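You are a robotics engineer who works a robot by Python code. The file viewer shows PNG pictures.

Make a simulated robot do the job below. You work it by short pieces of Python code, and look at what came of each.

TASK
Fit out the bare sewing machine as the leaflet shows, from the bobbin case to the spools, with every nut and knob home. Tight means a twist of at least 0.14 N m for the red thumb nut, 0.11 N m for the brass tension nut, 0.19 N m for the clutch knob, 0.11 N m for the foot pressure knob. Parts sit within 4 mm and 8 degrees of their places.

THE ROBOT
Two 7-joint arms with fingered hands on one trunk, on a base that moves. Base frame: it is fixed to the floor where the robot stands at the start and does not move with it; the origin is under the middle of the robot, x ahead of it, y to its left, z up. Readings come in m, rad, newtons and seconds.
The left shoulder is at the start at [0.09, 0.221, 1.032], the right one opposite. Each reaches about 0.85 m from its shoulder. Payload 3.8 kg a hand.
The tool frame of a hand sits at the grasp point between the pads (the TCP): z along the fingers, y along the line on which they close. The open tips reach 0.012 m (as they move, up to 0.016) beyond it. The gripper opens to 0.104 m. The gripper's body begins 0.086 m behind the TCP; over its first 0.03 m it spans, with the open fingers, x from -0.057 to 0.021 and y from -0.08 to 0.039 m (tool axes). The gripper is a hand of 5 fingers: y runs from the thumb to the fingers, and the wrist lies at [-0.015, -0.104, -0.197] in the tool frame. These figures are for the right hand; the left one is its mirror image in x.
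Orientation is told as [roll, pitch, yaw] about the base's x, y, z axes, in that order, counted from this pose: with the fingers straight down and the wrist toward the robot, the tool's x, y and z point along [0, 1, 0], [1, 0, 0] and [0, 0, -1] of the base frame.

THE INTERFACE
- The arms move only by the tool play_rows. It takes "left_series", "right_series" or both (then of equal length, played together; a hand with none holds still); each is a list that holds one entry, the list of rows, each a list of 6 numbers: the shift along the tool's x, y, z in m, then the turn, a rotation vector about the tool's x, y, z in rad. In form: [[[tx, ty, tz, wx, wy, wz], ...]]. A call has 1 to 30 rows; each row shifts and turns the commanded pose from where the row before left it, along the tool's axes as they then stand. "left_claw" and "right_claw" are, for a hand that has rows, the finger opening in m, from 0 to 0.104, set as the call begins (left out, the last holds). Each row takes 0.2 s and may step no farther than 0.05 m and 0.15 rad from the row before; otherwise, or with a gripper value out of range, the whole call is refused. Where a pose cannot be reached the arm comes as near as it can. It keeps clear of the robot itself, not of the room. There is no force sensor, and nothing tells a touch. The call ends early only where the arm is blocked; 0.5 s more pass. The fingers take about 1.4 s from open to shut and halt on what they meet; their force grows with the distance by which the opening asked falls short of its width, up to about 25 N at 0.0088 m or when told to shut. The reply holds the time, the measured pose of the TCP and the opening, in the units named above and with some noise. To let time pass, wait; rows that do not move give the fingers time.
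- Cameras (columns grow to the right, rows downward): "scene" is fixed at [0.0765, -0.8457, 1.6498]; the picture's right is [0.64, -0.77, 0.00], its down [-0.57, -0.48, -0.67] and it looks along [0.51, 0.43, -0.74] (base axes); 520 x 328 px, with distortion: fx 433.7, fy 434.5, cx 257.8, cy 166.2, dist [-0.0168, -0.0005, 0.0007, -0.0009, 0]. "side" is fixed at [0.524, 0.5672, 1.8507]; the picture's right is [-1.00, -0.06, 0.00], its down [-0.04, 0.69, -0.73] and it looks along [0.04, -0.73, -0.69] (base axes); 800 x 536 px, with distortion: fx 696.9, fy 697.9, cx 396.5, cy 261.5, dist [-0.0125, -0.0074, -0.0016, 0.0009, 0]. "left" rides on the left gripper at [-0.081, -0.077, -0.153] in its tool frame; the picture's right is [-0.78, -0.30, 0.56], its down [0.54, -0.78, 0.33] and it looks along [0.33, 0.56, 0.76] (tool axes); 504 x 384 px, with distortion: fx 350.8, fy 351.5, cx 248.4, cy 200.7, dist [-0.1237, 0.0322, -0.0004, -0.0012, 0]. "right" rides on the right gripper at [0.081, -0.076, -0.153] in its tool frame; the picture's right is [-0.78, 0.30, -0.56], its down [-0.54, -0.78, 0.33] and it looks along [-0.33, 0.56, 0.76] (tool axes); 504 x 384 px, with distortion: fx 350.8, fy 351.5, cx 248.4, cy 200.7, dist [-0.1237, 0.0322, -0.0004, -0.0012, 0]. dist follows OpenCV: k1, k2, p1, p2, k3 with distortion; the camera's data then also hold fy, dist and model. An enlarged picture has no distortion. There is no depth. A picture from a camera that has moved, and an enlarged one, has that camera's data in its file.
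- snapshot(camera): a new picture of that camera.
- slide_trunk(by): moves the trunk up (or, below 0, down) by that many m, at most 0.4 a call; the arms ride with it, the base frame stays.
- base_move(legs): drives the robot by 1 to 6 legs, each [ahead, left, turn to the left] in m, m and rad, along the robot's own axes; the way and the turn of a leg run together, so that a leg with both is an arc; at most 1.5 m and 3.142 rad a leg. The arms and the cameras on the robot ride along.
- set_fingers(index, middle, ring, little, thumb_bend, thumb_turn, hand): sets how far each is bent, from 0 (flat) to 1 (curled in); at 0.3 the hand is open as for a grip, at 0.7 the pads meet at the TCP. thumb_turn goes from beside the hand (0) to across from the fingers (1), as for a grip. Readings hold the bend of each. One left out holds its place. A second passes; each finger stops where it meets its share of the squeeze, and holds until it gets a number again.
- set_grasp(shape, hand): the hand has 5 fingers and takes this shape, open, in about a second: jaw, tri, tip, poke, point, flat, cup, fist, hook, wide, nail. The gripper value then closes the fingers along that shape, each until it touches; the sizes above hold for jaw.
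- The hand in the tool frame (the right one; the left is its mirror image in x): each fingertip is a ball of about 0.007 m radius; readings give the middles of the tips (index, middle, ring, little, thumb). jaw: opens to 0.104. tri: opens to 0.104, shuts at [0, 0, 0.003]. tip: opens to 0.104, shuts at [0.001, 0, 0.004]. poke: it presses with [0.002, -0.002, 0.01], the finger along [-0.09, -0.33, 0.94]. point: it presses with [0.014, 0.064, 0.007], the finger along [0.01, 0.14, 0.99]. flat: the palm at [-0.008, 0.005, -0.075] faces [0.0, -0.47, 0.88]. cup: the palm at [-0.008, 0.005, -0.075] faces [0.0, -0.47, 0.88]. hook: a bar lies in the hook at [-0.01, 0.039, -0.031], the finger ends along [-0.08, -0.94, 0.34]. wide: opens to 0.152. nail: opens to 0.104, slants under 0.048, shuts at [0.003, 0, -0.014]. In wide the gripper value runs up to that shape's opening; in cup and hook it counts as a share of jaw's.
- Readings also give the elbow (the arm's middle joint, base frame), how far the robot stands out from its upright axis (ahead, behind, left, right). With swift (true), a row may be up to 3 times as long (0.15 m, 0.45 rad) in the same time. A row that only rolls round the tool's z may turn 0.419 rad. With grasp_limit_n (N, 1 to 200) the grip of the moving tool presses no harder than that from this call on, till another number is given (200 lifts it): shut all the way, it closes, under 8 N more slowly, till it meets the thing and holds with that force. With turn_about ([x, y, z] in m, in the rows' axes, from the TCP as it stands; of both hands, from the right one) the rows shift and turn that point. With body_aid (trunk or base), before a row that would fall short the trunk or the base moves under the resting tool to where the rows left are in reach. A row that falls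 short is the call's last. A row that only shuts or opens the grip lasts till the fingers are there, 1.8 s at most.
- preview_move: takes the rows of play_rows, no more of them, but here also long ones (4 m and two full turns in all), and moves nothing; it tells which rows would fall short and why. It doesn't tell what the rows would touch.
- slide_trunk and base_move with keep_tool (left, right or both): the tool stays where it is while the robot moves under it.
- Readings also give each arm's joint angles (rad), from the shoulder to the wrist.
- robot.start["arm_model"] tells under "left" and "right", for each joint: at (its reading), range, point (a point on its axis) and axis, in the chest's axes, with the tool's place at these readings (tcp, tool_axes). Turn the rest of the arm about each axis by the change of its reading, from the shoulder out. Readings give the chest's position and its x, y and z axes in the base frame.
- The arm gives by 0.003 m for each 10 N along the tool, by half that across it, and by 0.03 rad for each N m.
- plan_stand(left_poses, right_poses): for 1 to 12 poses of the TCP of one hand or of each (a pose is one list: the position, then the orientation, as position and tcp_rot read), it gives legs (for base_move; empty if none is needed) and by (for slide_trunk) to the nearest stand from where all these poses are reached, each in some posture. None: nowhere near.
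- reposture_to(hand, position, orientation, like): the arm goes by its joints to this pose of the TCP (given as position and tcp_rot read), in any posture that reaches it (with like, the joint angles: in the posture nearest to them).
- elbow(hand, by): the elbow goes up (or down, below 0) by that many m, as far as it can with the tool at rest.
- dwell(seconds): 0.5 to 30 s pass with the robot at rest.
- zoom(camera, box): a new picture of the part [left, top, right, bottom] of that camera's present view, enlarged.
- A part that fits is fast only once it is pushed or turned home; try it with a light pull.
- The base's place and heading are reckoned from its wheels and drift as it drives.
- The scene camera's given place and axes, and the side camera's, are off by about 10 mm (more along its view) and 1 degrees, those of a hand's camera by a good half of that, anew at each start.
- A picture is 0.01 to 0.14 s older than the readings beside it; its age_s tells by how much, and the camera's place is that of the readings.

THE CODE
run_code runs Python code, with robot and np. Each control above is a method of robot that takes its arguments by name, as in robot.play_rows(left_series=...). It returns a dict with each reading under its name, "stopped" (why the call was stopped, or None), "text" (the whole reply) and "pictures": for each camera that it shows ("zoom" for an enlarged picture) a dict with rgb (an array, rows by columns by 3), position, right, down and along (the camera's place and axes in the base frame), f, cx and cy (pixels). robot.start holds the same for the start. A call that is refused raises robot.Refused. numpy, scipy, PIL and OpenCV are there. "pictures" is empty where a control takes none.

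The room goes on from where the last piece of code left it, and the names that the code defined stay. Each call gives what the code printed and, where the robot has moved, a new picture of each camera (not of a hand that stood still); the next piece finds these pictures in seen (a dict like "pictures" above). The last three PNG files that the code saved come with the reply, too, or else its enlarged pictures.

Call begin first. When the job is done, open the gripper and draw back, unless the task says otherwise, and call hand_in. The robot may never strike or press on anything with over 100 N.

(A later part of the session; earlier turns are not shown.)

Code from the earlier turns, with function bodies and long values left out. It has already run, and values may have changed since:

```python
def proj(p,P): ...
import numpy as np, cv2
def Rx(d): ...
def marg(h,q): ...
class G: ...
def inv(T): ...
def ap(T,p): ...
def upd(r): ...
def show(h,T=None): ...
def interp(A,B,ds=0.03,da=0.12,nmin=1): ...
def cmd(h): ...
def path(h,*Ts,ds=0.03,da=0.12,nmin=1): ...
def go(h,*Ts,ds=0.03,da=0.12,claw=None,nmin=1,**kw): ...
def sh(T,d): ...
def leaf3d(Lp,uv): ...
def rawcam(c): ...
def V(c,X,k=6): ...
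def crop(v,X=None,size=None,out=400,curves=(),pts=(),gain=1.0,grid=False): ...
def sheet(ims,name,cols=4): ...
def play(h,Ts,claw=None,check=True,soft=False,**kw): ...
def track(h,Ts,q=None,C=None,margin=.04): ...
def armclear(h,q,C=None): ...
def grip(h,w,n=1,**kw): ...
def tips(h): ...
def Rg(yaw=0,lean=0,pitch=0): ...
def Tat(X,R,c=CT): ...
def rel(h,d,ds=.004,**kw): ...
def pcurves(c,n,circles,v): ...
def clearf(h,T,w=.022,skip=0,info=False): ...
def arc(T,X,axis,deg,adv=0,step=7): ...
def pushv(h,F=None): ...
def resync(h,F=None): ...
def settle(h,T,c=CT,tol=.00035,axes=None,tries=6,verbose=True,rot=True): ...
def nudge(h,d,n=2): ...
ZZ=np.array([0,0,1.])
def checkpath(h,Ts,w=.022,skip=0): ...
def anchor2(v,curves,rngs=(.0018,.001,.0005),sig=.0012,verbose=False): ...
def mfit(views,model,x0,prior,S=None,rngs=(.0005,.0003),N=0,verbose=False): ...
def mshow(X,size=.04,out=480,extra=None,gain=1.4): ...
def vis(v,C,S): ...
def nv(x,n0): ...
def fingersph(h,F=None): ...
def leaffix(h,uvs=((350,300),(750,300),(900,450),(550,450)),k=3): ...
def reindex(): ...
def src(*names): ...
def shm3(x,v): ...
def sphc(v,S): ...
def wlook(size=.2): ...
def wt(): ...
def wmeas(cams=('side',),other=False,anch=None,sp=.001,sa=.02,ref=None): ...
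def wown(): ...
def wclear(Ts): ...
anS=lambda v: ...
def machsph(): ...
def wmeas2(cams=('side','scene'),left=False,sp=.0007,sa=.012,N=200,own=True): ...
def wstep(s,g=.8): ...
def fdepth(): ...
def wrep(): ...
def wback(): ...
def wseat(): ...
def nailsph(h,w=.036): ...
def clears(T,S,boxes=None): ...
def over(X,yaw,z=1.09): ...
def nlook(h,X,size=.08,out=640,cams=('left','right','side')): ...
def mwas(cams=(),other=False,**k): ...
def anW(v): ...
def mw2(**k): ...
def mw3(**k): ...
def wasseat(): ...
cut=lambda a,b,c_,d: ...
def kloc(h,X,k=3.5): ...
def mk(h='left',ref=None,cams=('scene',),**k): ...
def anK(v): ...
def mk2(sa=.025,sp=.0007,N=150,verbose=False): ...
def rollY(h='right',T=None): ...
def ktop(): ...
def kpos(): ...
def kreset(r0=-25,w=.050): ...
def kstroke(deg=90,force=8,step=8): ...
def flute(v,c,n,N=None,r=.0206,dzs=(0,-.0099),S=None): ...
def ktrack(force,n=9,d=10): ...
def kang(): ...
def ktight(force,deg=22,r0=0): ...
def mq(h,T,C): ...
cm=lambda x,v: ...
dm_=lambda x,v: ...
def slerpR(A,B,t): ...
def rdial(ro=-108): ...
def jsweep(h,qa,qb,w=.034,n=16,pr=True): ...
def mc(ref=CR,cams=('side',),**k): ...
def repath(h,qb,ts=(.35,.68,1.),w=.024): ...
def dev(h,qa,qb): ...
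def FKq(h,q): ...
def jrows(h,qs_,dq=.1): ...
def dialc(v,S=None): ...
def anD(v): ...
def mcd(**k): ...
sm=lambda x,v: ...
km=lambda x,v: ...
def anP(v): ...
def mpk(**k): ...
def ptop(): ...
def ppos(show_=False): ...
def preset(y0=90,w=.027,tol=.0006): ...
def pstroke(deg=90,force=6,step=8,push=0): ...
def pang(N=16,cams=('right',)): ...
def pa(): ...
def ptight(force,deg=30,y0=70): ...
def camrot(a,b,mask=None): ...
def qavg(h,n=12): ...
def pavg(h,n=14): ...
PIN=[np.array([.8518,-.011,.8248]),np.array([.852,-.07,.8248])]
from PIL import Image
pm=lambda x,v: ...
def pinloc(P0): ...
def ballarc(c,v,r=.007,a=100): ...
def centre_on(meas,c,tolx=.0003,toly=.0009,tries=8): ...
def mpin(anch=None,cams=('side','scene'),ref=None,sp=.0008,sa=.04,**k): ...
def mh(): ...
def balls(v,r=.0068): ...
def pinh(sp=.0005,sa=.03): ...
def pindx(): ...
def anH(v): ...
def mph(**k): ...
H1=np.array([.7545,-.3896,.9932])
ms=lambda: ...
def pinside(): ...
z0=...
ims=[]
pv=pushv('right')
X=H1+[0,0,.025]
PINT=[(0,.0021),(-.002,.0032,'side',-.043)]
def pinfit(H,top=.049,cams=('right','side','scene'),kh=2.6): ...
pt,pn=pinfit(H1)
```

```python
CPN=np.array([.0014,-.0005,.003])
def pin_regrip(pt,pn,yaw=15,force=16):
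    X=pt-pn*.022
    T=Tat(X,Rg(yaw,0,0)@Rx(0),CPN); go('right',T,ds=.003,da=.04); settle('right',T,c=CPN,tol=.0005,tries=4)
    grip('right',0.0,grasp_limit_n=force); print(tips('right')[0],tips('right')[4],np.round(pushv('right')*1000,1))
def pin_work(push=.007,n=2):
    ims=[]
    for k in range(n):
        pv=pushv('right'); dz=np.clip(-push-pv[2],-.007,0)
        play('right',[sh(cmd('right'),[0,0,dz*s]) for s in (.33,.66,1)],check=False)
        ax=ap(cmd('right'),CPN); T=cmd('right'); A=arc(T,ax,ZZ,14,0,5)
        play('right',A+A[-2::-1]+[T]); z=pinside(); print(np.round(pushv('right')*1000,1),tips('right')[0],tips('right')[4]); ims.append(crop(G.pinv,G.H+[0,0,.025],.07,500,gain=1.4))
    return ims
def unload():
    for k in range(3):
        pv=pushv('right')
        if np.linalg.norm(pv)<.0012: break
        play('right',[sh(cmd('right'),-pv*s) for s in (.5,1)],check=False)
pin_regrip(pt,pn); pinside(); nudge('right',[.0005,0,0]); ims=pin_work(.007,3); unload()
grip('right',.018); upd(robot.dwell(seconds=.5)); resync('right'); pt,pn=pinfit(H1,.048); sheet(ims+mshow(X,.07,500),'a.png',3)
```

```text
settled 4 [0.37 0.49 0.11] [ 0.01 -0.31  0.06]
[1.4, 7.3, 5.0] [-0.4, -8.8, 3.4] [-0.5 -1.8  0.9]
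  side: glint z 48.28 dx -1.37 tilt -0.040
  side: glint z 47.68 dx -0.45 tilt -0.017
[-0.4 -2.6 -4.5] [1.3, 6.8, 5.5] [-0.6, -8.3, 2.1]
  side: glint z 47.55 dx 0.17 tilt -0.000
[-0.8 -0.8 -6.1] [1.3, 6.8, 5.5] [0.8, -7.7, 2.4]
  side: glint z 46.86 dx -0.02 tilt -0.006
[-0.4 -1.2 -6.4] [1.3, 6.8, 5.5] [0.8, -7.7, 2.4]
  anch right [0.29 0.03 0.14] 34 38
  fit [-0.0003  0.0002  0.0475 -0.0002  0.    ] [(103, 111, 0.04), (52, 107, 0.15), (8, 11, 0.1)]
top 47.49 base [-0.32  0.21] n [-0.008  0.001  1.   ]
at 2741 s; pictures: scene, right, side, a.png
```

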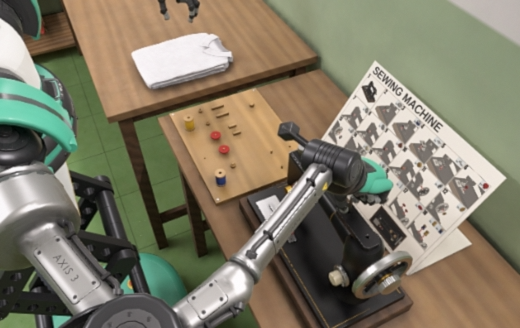

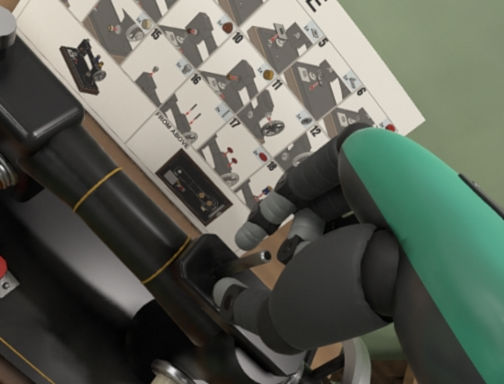

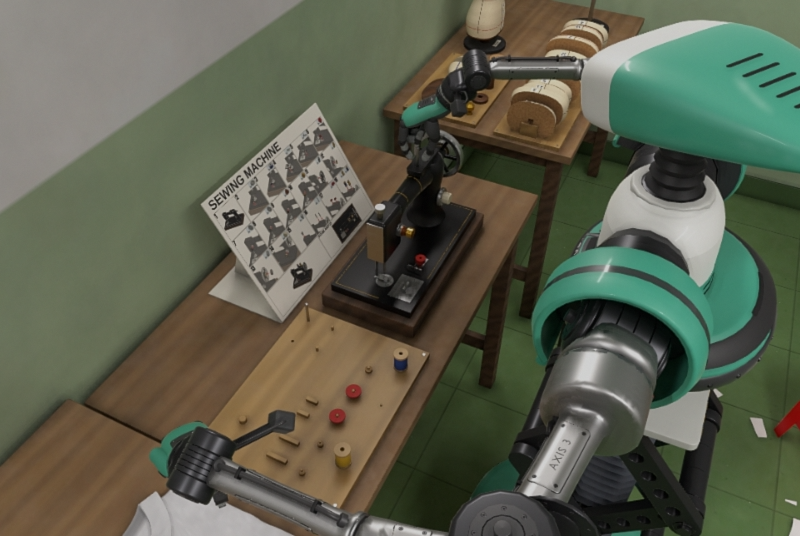

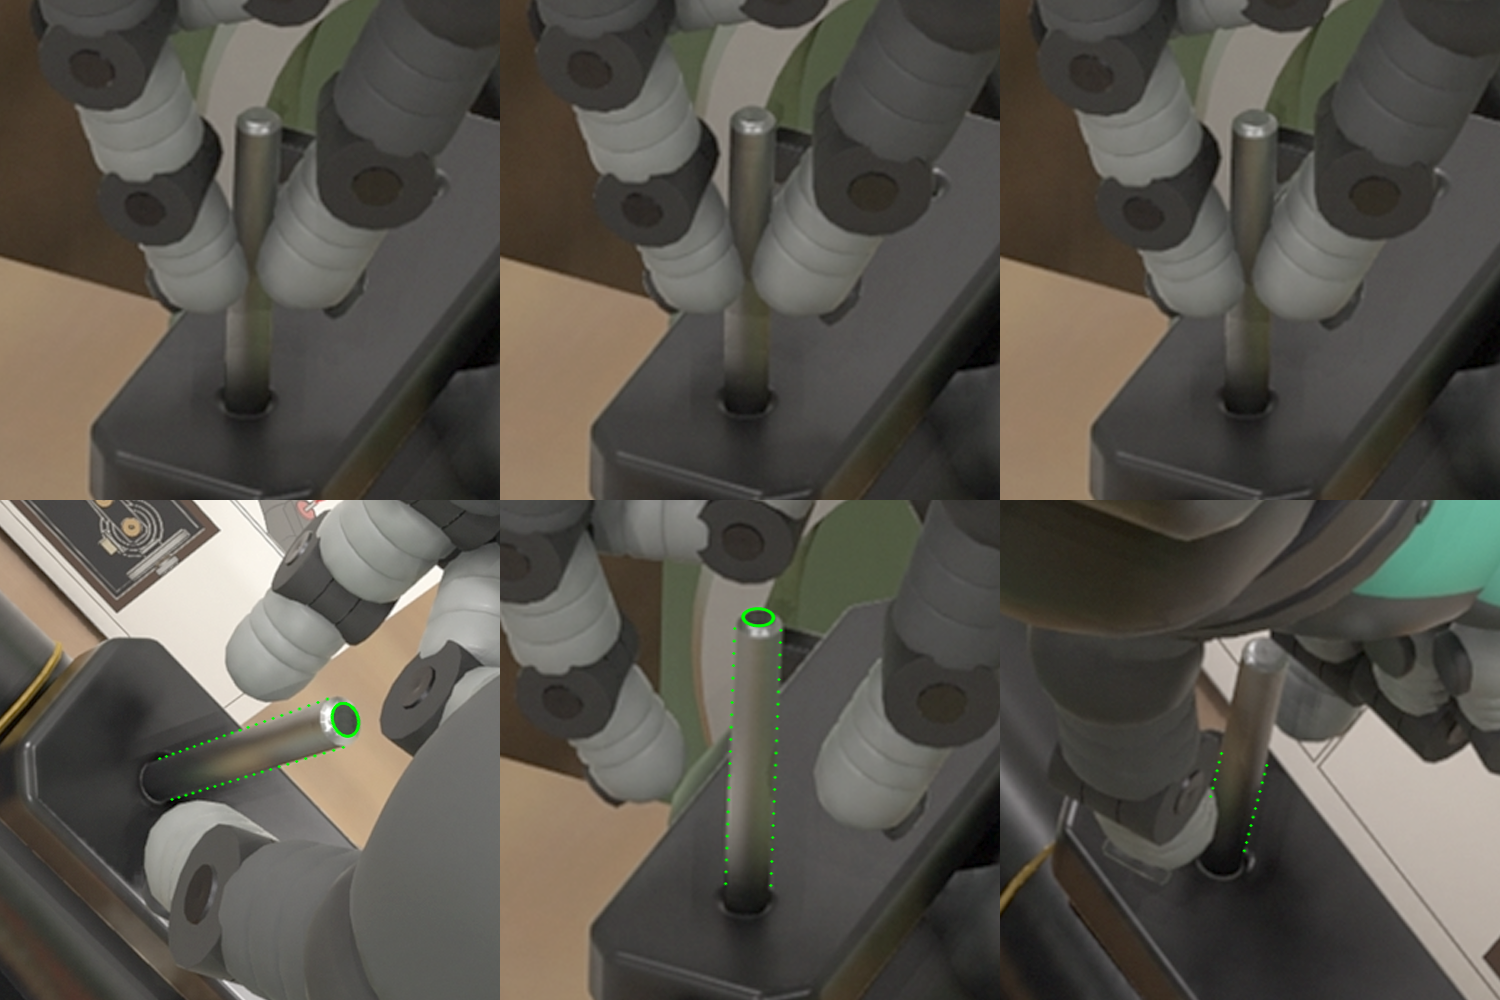

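```python
L=Image.open('leaflet.png')
a=L.crop((550,1170,670,1270)).resize((960,800),Image.BICUBIC); b=L.crop((1810,920,2010,1110)).resize((842,800),Image.BICUBIC)
o=Image.new('RGB',(1802,800)); o.paste(a,(0,0)); o.paste(b,(960,0)); o=Image.fromarray((255*(np.array(o)/255.)**.7).astype(np.uint8)); o.save('b.png')
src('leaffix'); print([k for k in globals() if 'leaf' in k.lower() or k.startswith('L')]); print(G.Lp if hasattr(G,'Lp') else None)
```

```text
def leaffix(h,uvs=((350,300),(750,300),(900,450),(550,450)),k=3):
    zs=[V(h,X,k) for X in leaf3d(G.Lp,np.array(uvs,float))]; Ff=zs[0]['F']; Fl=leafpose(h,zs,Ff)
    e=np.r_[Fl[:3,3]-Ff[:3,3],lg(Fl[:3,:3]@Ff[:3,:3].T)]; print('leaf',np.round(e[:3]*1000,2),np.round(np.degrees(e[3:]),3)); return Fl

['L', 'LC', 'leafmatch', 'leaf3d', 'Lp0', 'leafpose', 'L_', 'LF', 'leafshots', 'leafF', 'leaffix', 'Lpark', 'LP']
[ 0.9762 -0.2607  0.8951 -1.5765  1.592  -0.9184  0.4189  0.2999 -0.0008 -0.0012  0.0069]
at 2741 s; pictures: b.png
```

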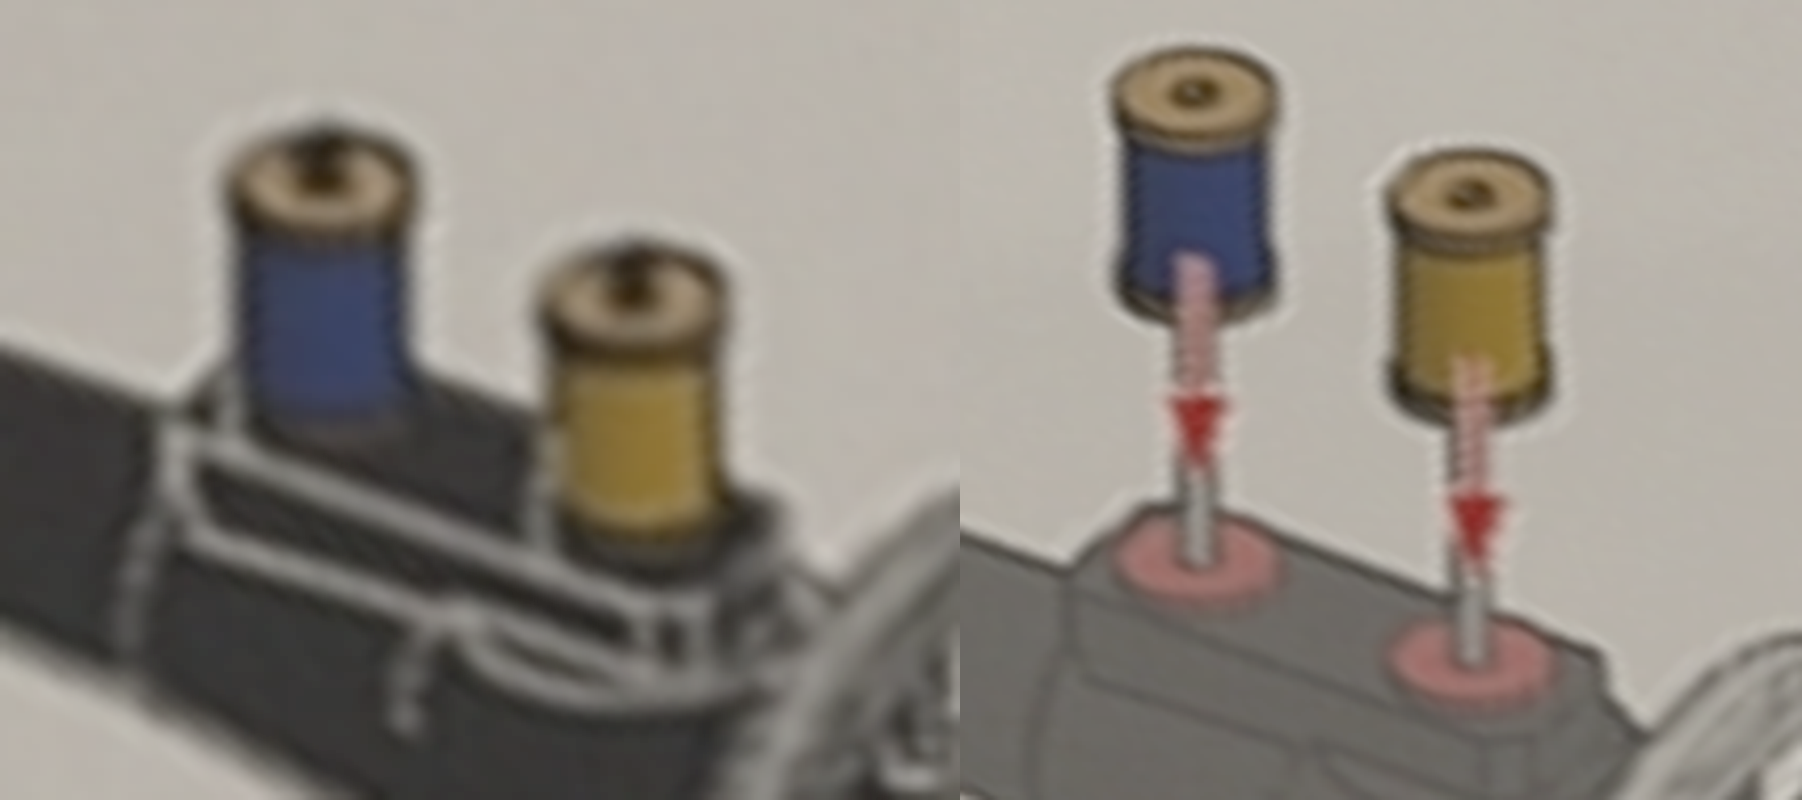

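```python
grip('right',.026); rel('right',[0,0,.05],ds=.01)
G.box.append(([.751,-.393,.99],[.758,-.386,1.044]))
XL=leaf3d(G.Lp,np.array([[610,1215.]]))[0]; print(XL)
Tl=None
T0=Tat([.78,-.16,1.09],Rg(15)); checkpath('right',[Tat([.76,-.3,1.09],Rg(15)),T0],.026); go('right',Tat([.76,-.3,1.09],Rg(15)),T0)
vs=[V(c,H1+[0,0,.025]) for c in ('side','scene')]
def md(x,v):
    n=nv(np.r_[0,0,0,x[3:5]],ZZ); return pcurves(H1+[x[0],x[1],0]+n*x[2],n,PINT,v)
x=mfit(vs,md,[0,0,.0475,0,0],[.0002,.0002,.0008,.0003,.0003],None,N=300,verbose=True); print(np.round(x[:3]*1000,2),nv(np.r_[0,0,0,x[3:5]],ZZ))
ims=mshow(H1+[0,0,.025],.065,640,extra=lambda v:pcurves(H1,ZZ,[(0,.0042,'near')],v))
v=V('right',XL,6); print(np.linalg.norm(v['position']-XL)); ims.append(crop(v,XL,.04,640,gain=1.4)); sheet(ims,'a.png',3)
```

```text
[ 0.8093 -0.2917  0.6064]
marg 0.59 clear (0.0436, [0, -20, 4]) arm 0.192 hh 0.433 [ 1.36  0.72 -1.14  1.82  1.   -1.38  0.75]
  fit [-0.      0.0002  0.0477 -0.0005  0.0004] [(91, 114, 0.09), (48, 113, 0.18)]
[-0.03  0.17 47.73] [-0.0236  0.0181  0.9996]
0.6736820149394609
at 2746 s; pictures: scene, right, side, a.png
```

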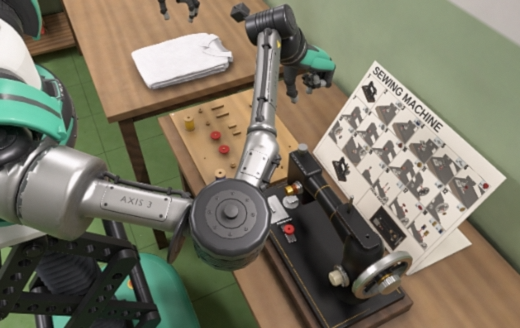

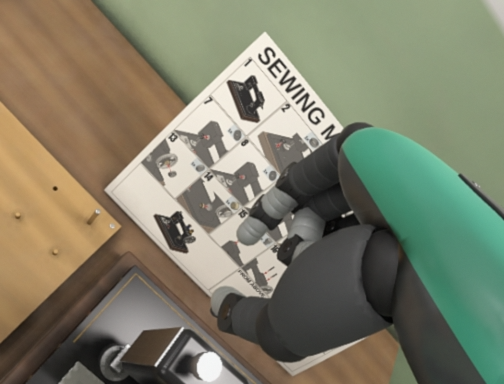

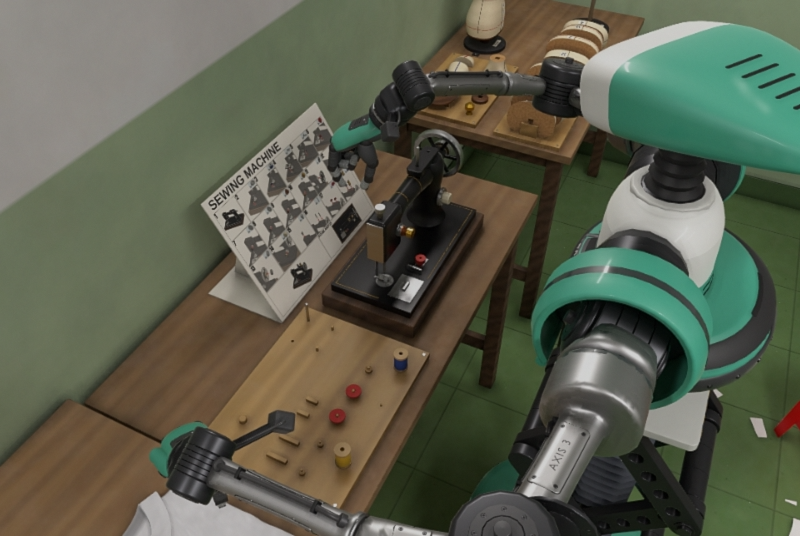

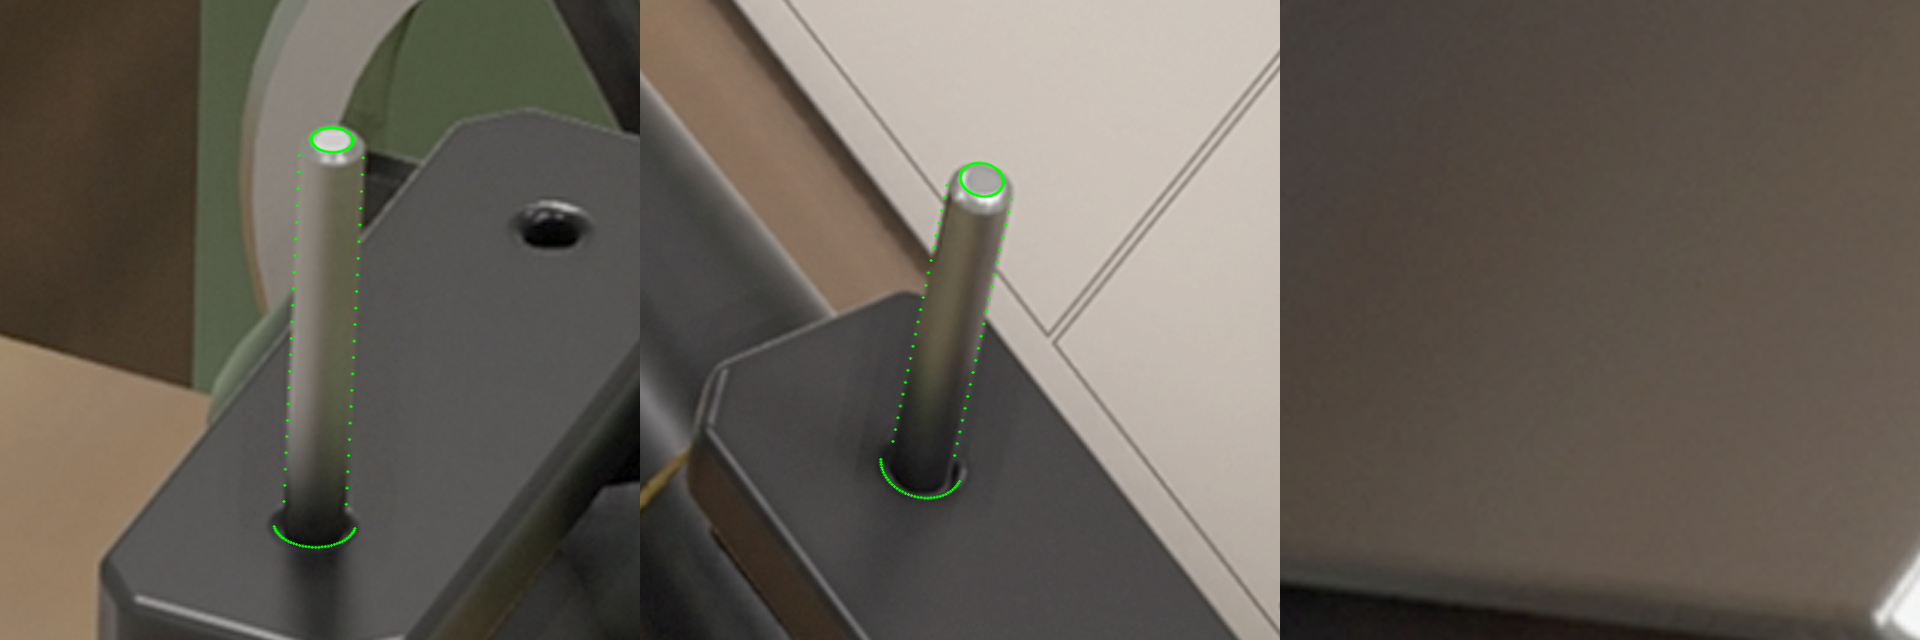

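```python
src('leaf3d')
XL=leaf3d(G.Lp,np.array([[305,607.]]))[0]; print(XL)
v=V('right',XL,6); print(np.linalg.norm(v['position']-XL)); sheet([crop(v,XL,.05,700,gain=1.4)],'a.png',3)
```

```text
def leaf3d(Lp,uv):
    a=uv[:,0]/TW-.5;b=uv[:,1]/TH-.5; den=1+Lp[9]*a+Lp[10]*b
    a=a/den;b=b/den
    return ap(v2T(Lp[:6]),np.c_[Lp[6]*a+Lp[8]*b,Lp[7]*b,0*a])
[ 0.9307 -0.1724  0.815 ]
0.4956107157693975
at 2746 s; pictures: a.png
```

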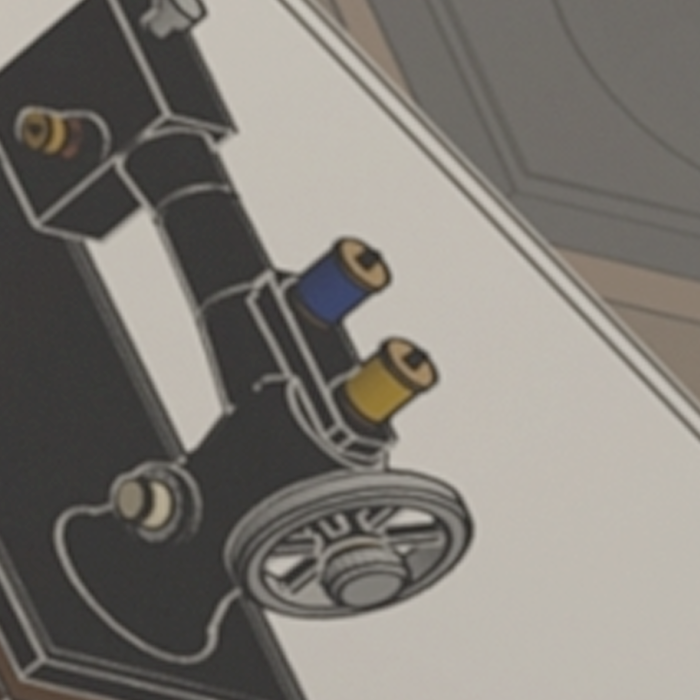

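```python
PIN[1]=np.array([.8522,-.0730,.8245])
T2=Tat(PIN[1]-[0,0,.026],Rg(-5),CPN)
rt=[sh(T2,[-.03,.01,.22]),sh(T2,[0,0,.12])]
checkpath('right',rt+[T2],.02); go('right',*rt,claw=.02)
def leafrect(h,u,v_,half,S=900,k=6):
    X=leaf3d(G.Lp,np.array([[u,v_]],float))[0]; vv=V(h,X,k); g=np.linspace(-half,half,S); U,W_=np.meshgrid(u+g,v_+g)
    q=proj(vv,leaf3d(G.Lp,np.c_[U.ravel(),W_.ravel()])).astype(np.float32).reshape(S,S,2)
    im=cv2.remap(vv['rgb'],q[...,0],q[...,1],cv2.INTER_CUBIC); print(np.linalg.norm(vv['position']-X)); return (255*(im/255.)**.75).astype(np.uint8)
sheet([leafrect('right',305,607,25)],'a.png')
```

```text
marg 0.53 clear (0.0155, [0, 17, 4]) arm 0.042 hh 0.317 [ 1.09  0.13 -1.48  0.93  0.5  -0.96  1.21]
0.34469217171768224
at 2748 s; pictures: scene, right, side, a.png
```

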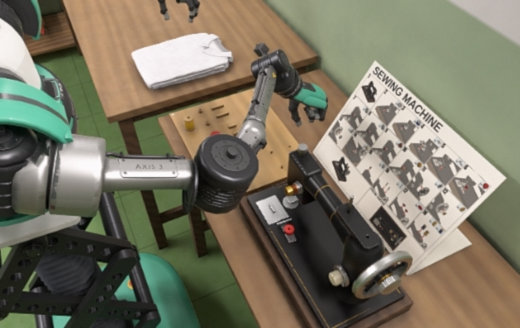

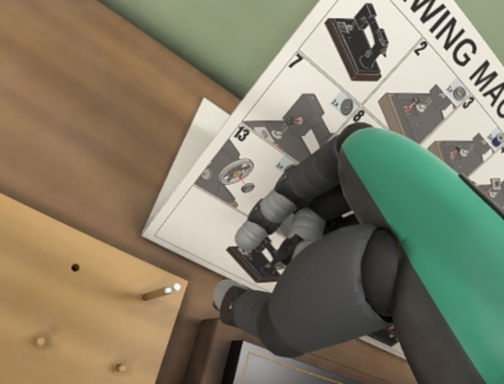

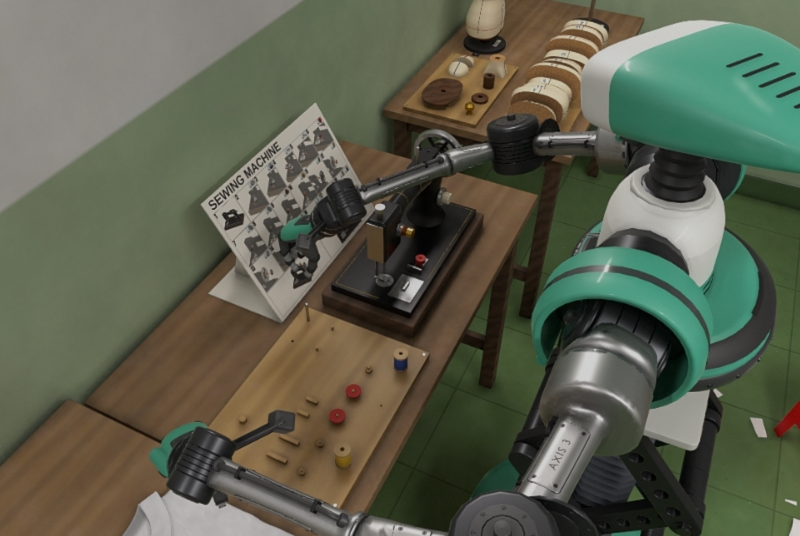

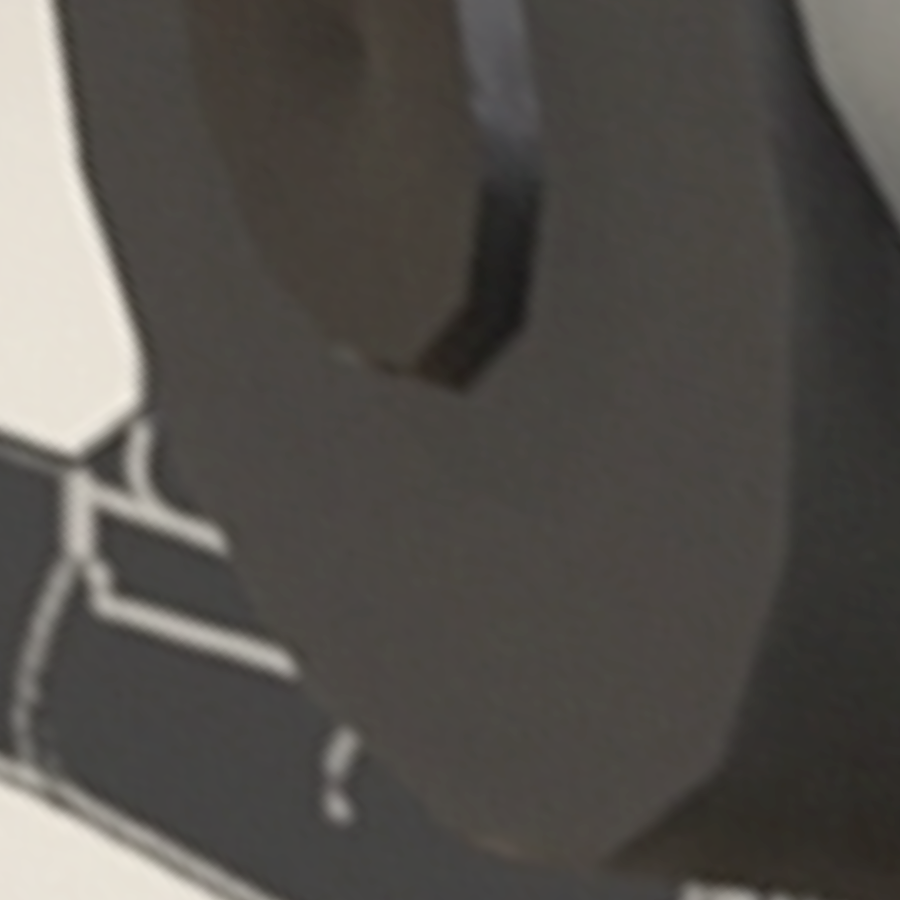

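```python
XS_=leaf3d(G.Lp,np.array([[285,585.],[325,590],[285,625],[325,625],[305,607]]))
res=[]
for yw in (-30,-20,-10,0):
  for dy in (-.06,-.04,-.02,0):
    for dx in (-.02,0,.02):
      for z in (.93,.96,1.0):
        T=Tat([.85+dx,-.073+dy,z],Rg(yw)); Tc=T@G.MC['right']
        vv={'position':Tc[:3,3]}; S=fingersph('right',T); S[:,3]+=.003
        if not vis(vv,XS_.copy(),S).all(): continue
        if clearf('right',T,.02)<.035: continue
        qs=track('right',interp(cmd('right'),T,.05,.2))
        if qs is None or marg('right',qs[-1])<.2 or armclear('right',qs[-1])<.04: continue
        res.append((np.linalg.norm(Tc[:3,3]-XS_[-1]),yw,dx,dy,z,T))
res.sort(key=lambda a:a[0]); print([np.round(r[:5],3) for r in res[:4]])
T=res[0][-1]; checkpath('right',[T],.02); go('right',T)
sheet([leafrect('right',305,607,25)],'a.png')
```

```text
[array([  0.314, -30.   ,   0.02 ,  -0.06 ,   0.93 ]), array([  0.317, -20.   ,   0.02 ,  -0.06 ,   0.93 ]), array([  0.319, -10.   ,   0.02 ,  -0.06 ,   0.93 ]), array([  0.32, -30.  ,   0.  ,  -0.06,   0.93])]
marg 0.58 clear (0.064, [-45, -6, -59]) arm 0.101 hh 0.331 [ 1.26  0.23 -1.36  1.13  0.56 -1.43  1.45]
0.31437526915572256
at 2749 s; pictures: scene, right, side, a.png
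```

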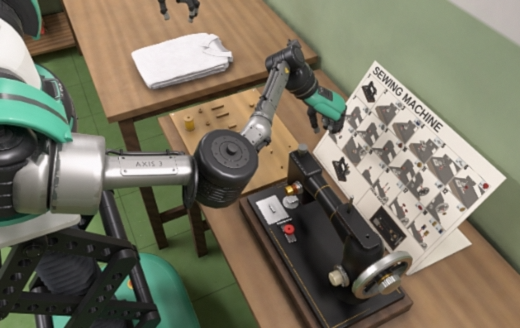

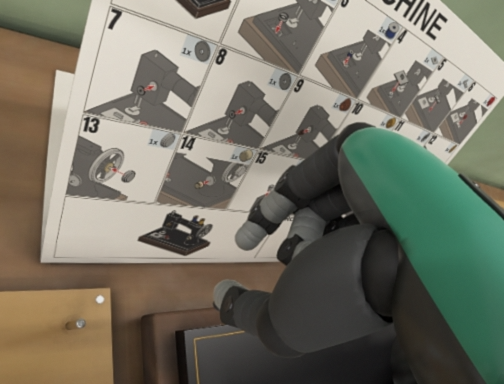

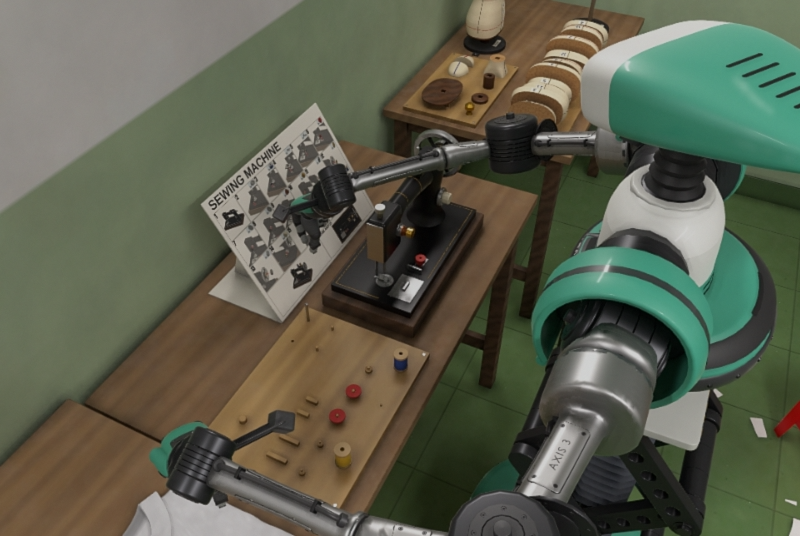

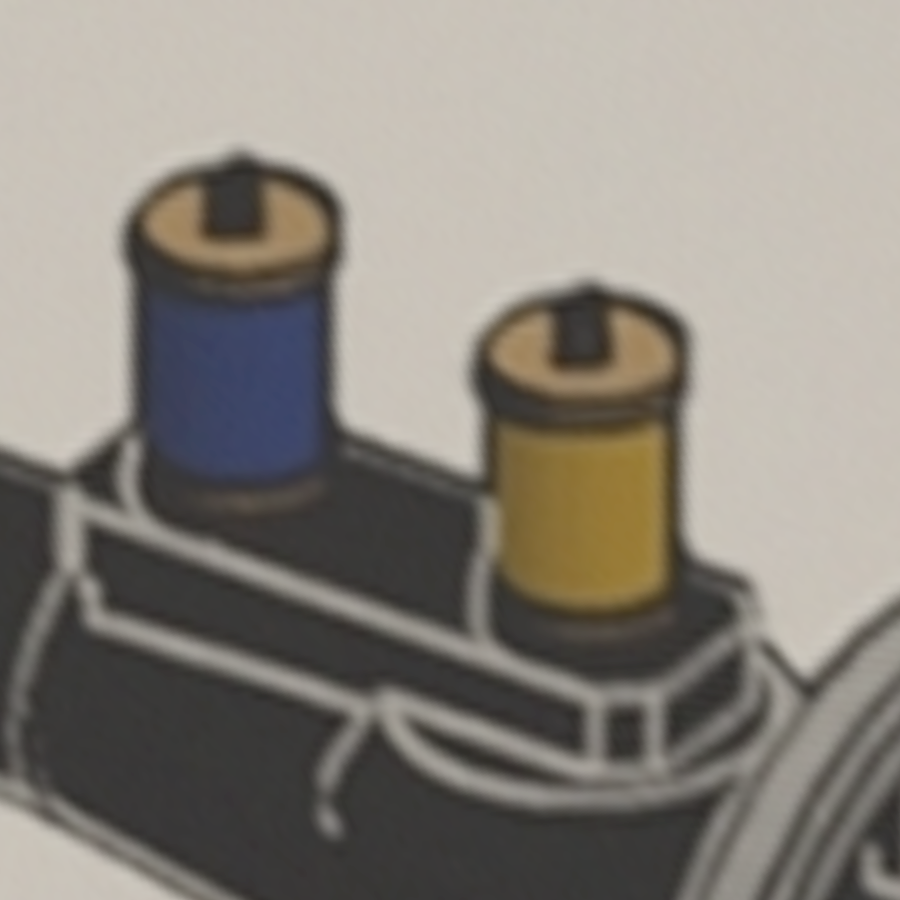

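```python
def findview(uvs,cands):
    XS_=leaf3d(G.Lp,np.array(uvs,float)); res=[]; rc=rawcam('right')
    for T in cands:
        Tc=T@G.MC['right']; S=fingersph('right',T); S[:,3]+=.003
        if not vis({'position':Tc[:3,3]},XS_.copy(),S).all(): continue
        q=ap(inv(Tc),XS_); px=q[:,:2]/q[:,2:]*350+[248,200]
        if (px<20).any() or (px[:,0]>480).any() or (px[:,1]>360).any(): continue
        if clearf('right',T,.02)<.035: continue
        res.append((np.linalg.norm(Tc[:3,3]-XS_.mean(0)),T))
    res.sort(key=lambda a:a[0]); return res
cands=[Tat([x,y,z],Rg(yw,0,pt)) for x in (.80,.83,.86) for y in (-.38,-.42,-.46,-.5) for z in (1.0,1.04,1.08) for yw in (-30,-15,0) for pt in (0,-15,-30,15,30)]
res=findview([[590,470],[640,540],[755,475],[810,530],[925,470],[975,545]],cands); print(len(res))
via=[sh(cmd('right'),[-.04,0,.16]),Tat([.80,-.38,1.11],Rg(-15))]
for d,T in res[:25]:
    pp=path('right',*via,T,ds=.03,da=.12); qs=track('right',pp)
    if qs is None: continue
    m=min(marg('right',q) for q in qs); cl=min(clearf('right',t,.02) for t in pp); ac=min(armclear('right',q) for q in qs)
    if m>.2 and cl>.03 and ac>.04: print(d,m,cl,ac,show('right',T)); break
```

```text
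105
0.32299213500664287 0.22324846037403256 0.048209082851356784 0.12147561734566005 right p=[ 0.8618 -0.4205  1.0032] rpy=[  0.  30. -15.] w=0.0211 q=[ 1.25  0.23 -1.33  1.12  0.55 -1.43  1.43]
at 2749 s; pictures: none, as the robot has not moved
```

```python
Tv=T; go('right',*via,Tv)
sheet([leafrect('right',612,505,45,640,5),leafrect('right',780,505,45,640,5),leafrect('right',950,505,45,640,5)],'a.png',3)
sheet([leafrect('right',933,508,22,900),leafrect('right',765,505,22,900)],'b.png',3)
```

```text
0.32664849138591395
0.32283724038350203
0.3329455677080115
0.3322119839469317
0.32261469794388936
at 2754 s; pictures: scene, right, side, a.png, b.png
```

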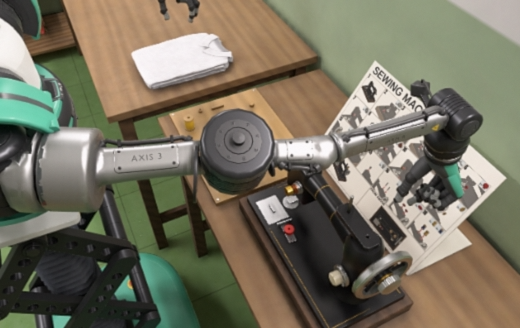

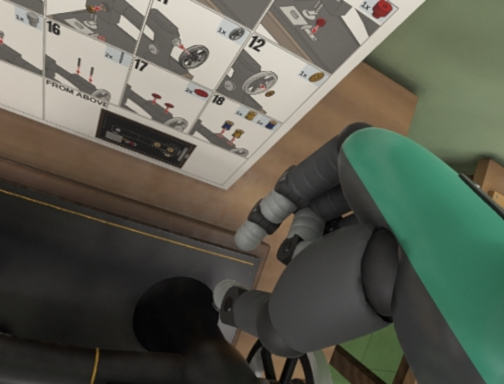

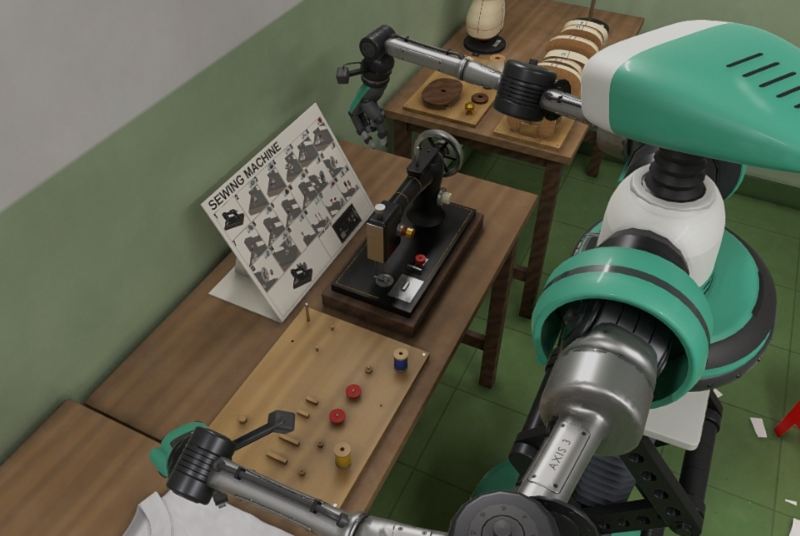

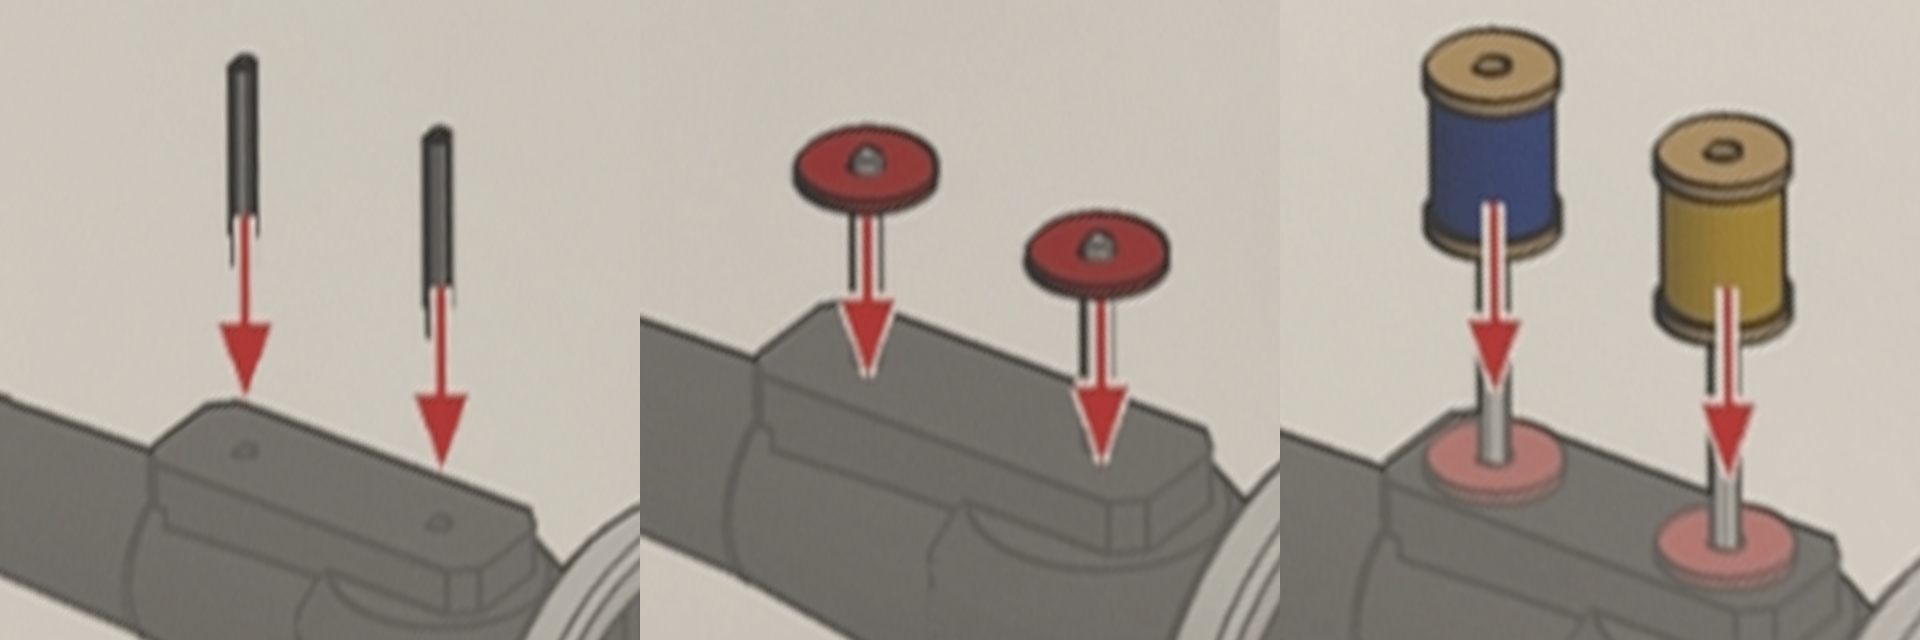

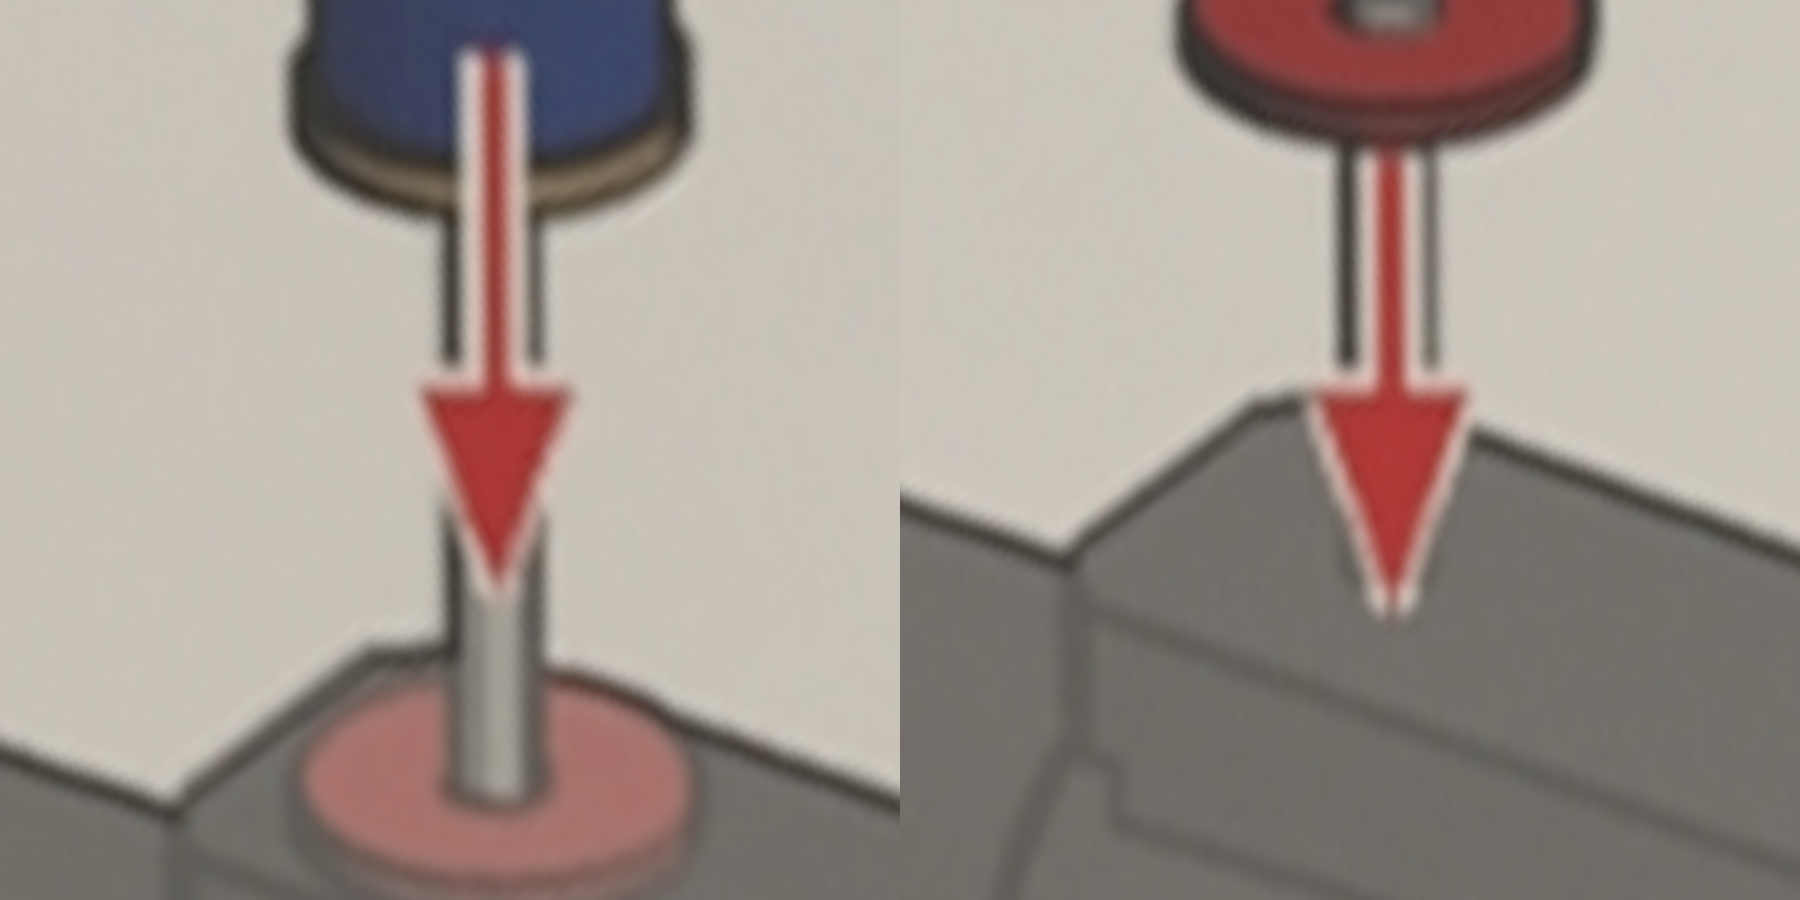

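```python
rt=[via[1],sh(T2,[-.04,0,.28]),sh(T2,[-.01,0,.15]),sh(T2,[0,0,.04])]
checkpath('right',rt,.02); go('right',*rt)
Xm=PIN[1]-[0,0,.025]; vs=[V('right',Xm,3),V('side',Xm),V('scene',Xm)]; S=fingersph('right')
pm2=lambda x,v:pcurves(x[:3],ZZ,[(0,.0021),(-.002,.0032,'side',-.045),(-x[3],.0032,'near')],v)
ims=[]
for vv in (vs[:1],vs[1:]):
    x=mfit(vv,pm2,np.r_[PIN[1],.050],[.0008,.0008,.0001 if len(vv)==1 else .0006,.0005],S,N=300,verbose=True); ims+=mshow(Xm,.07,600)
sheet(ims,'a.png')
```

```text
marg 0.43 clear (0.0482, [0, -17, 4]) arm 0.058 hh 0.317 [ 1.12  0.18 -1.42  1.05  0.51 -1.06  1.18]
  fit [ 0.8523 -0.0735  0.8247  0.0513] [(124, 147, 0.07)]
  fit [ 0.852  -0.0727  0.8234  0.0493] [(91, 124, 0.07), (5, 16, 0.3)]
at 2760 s; pictures: scene, right, side, a.png
```

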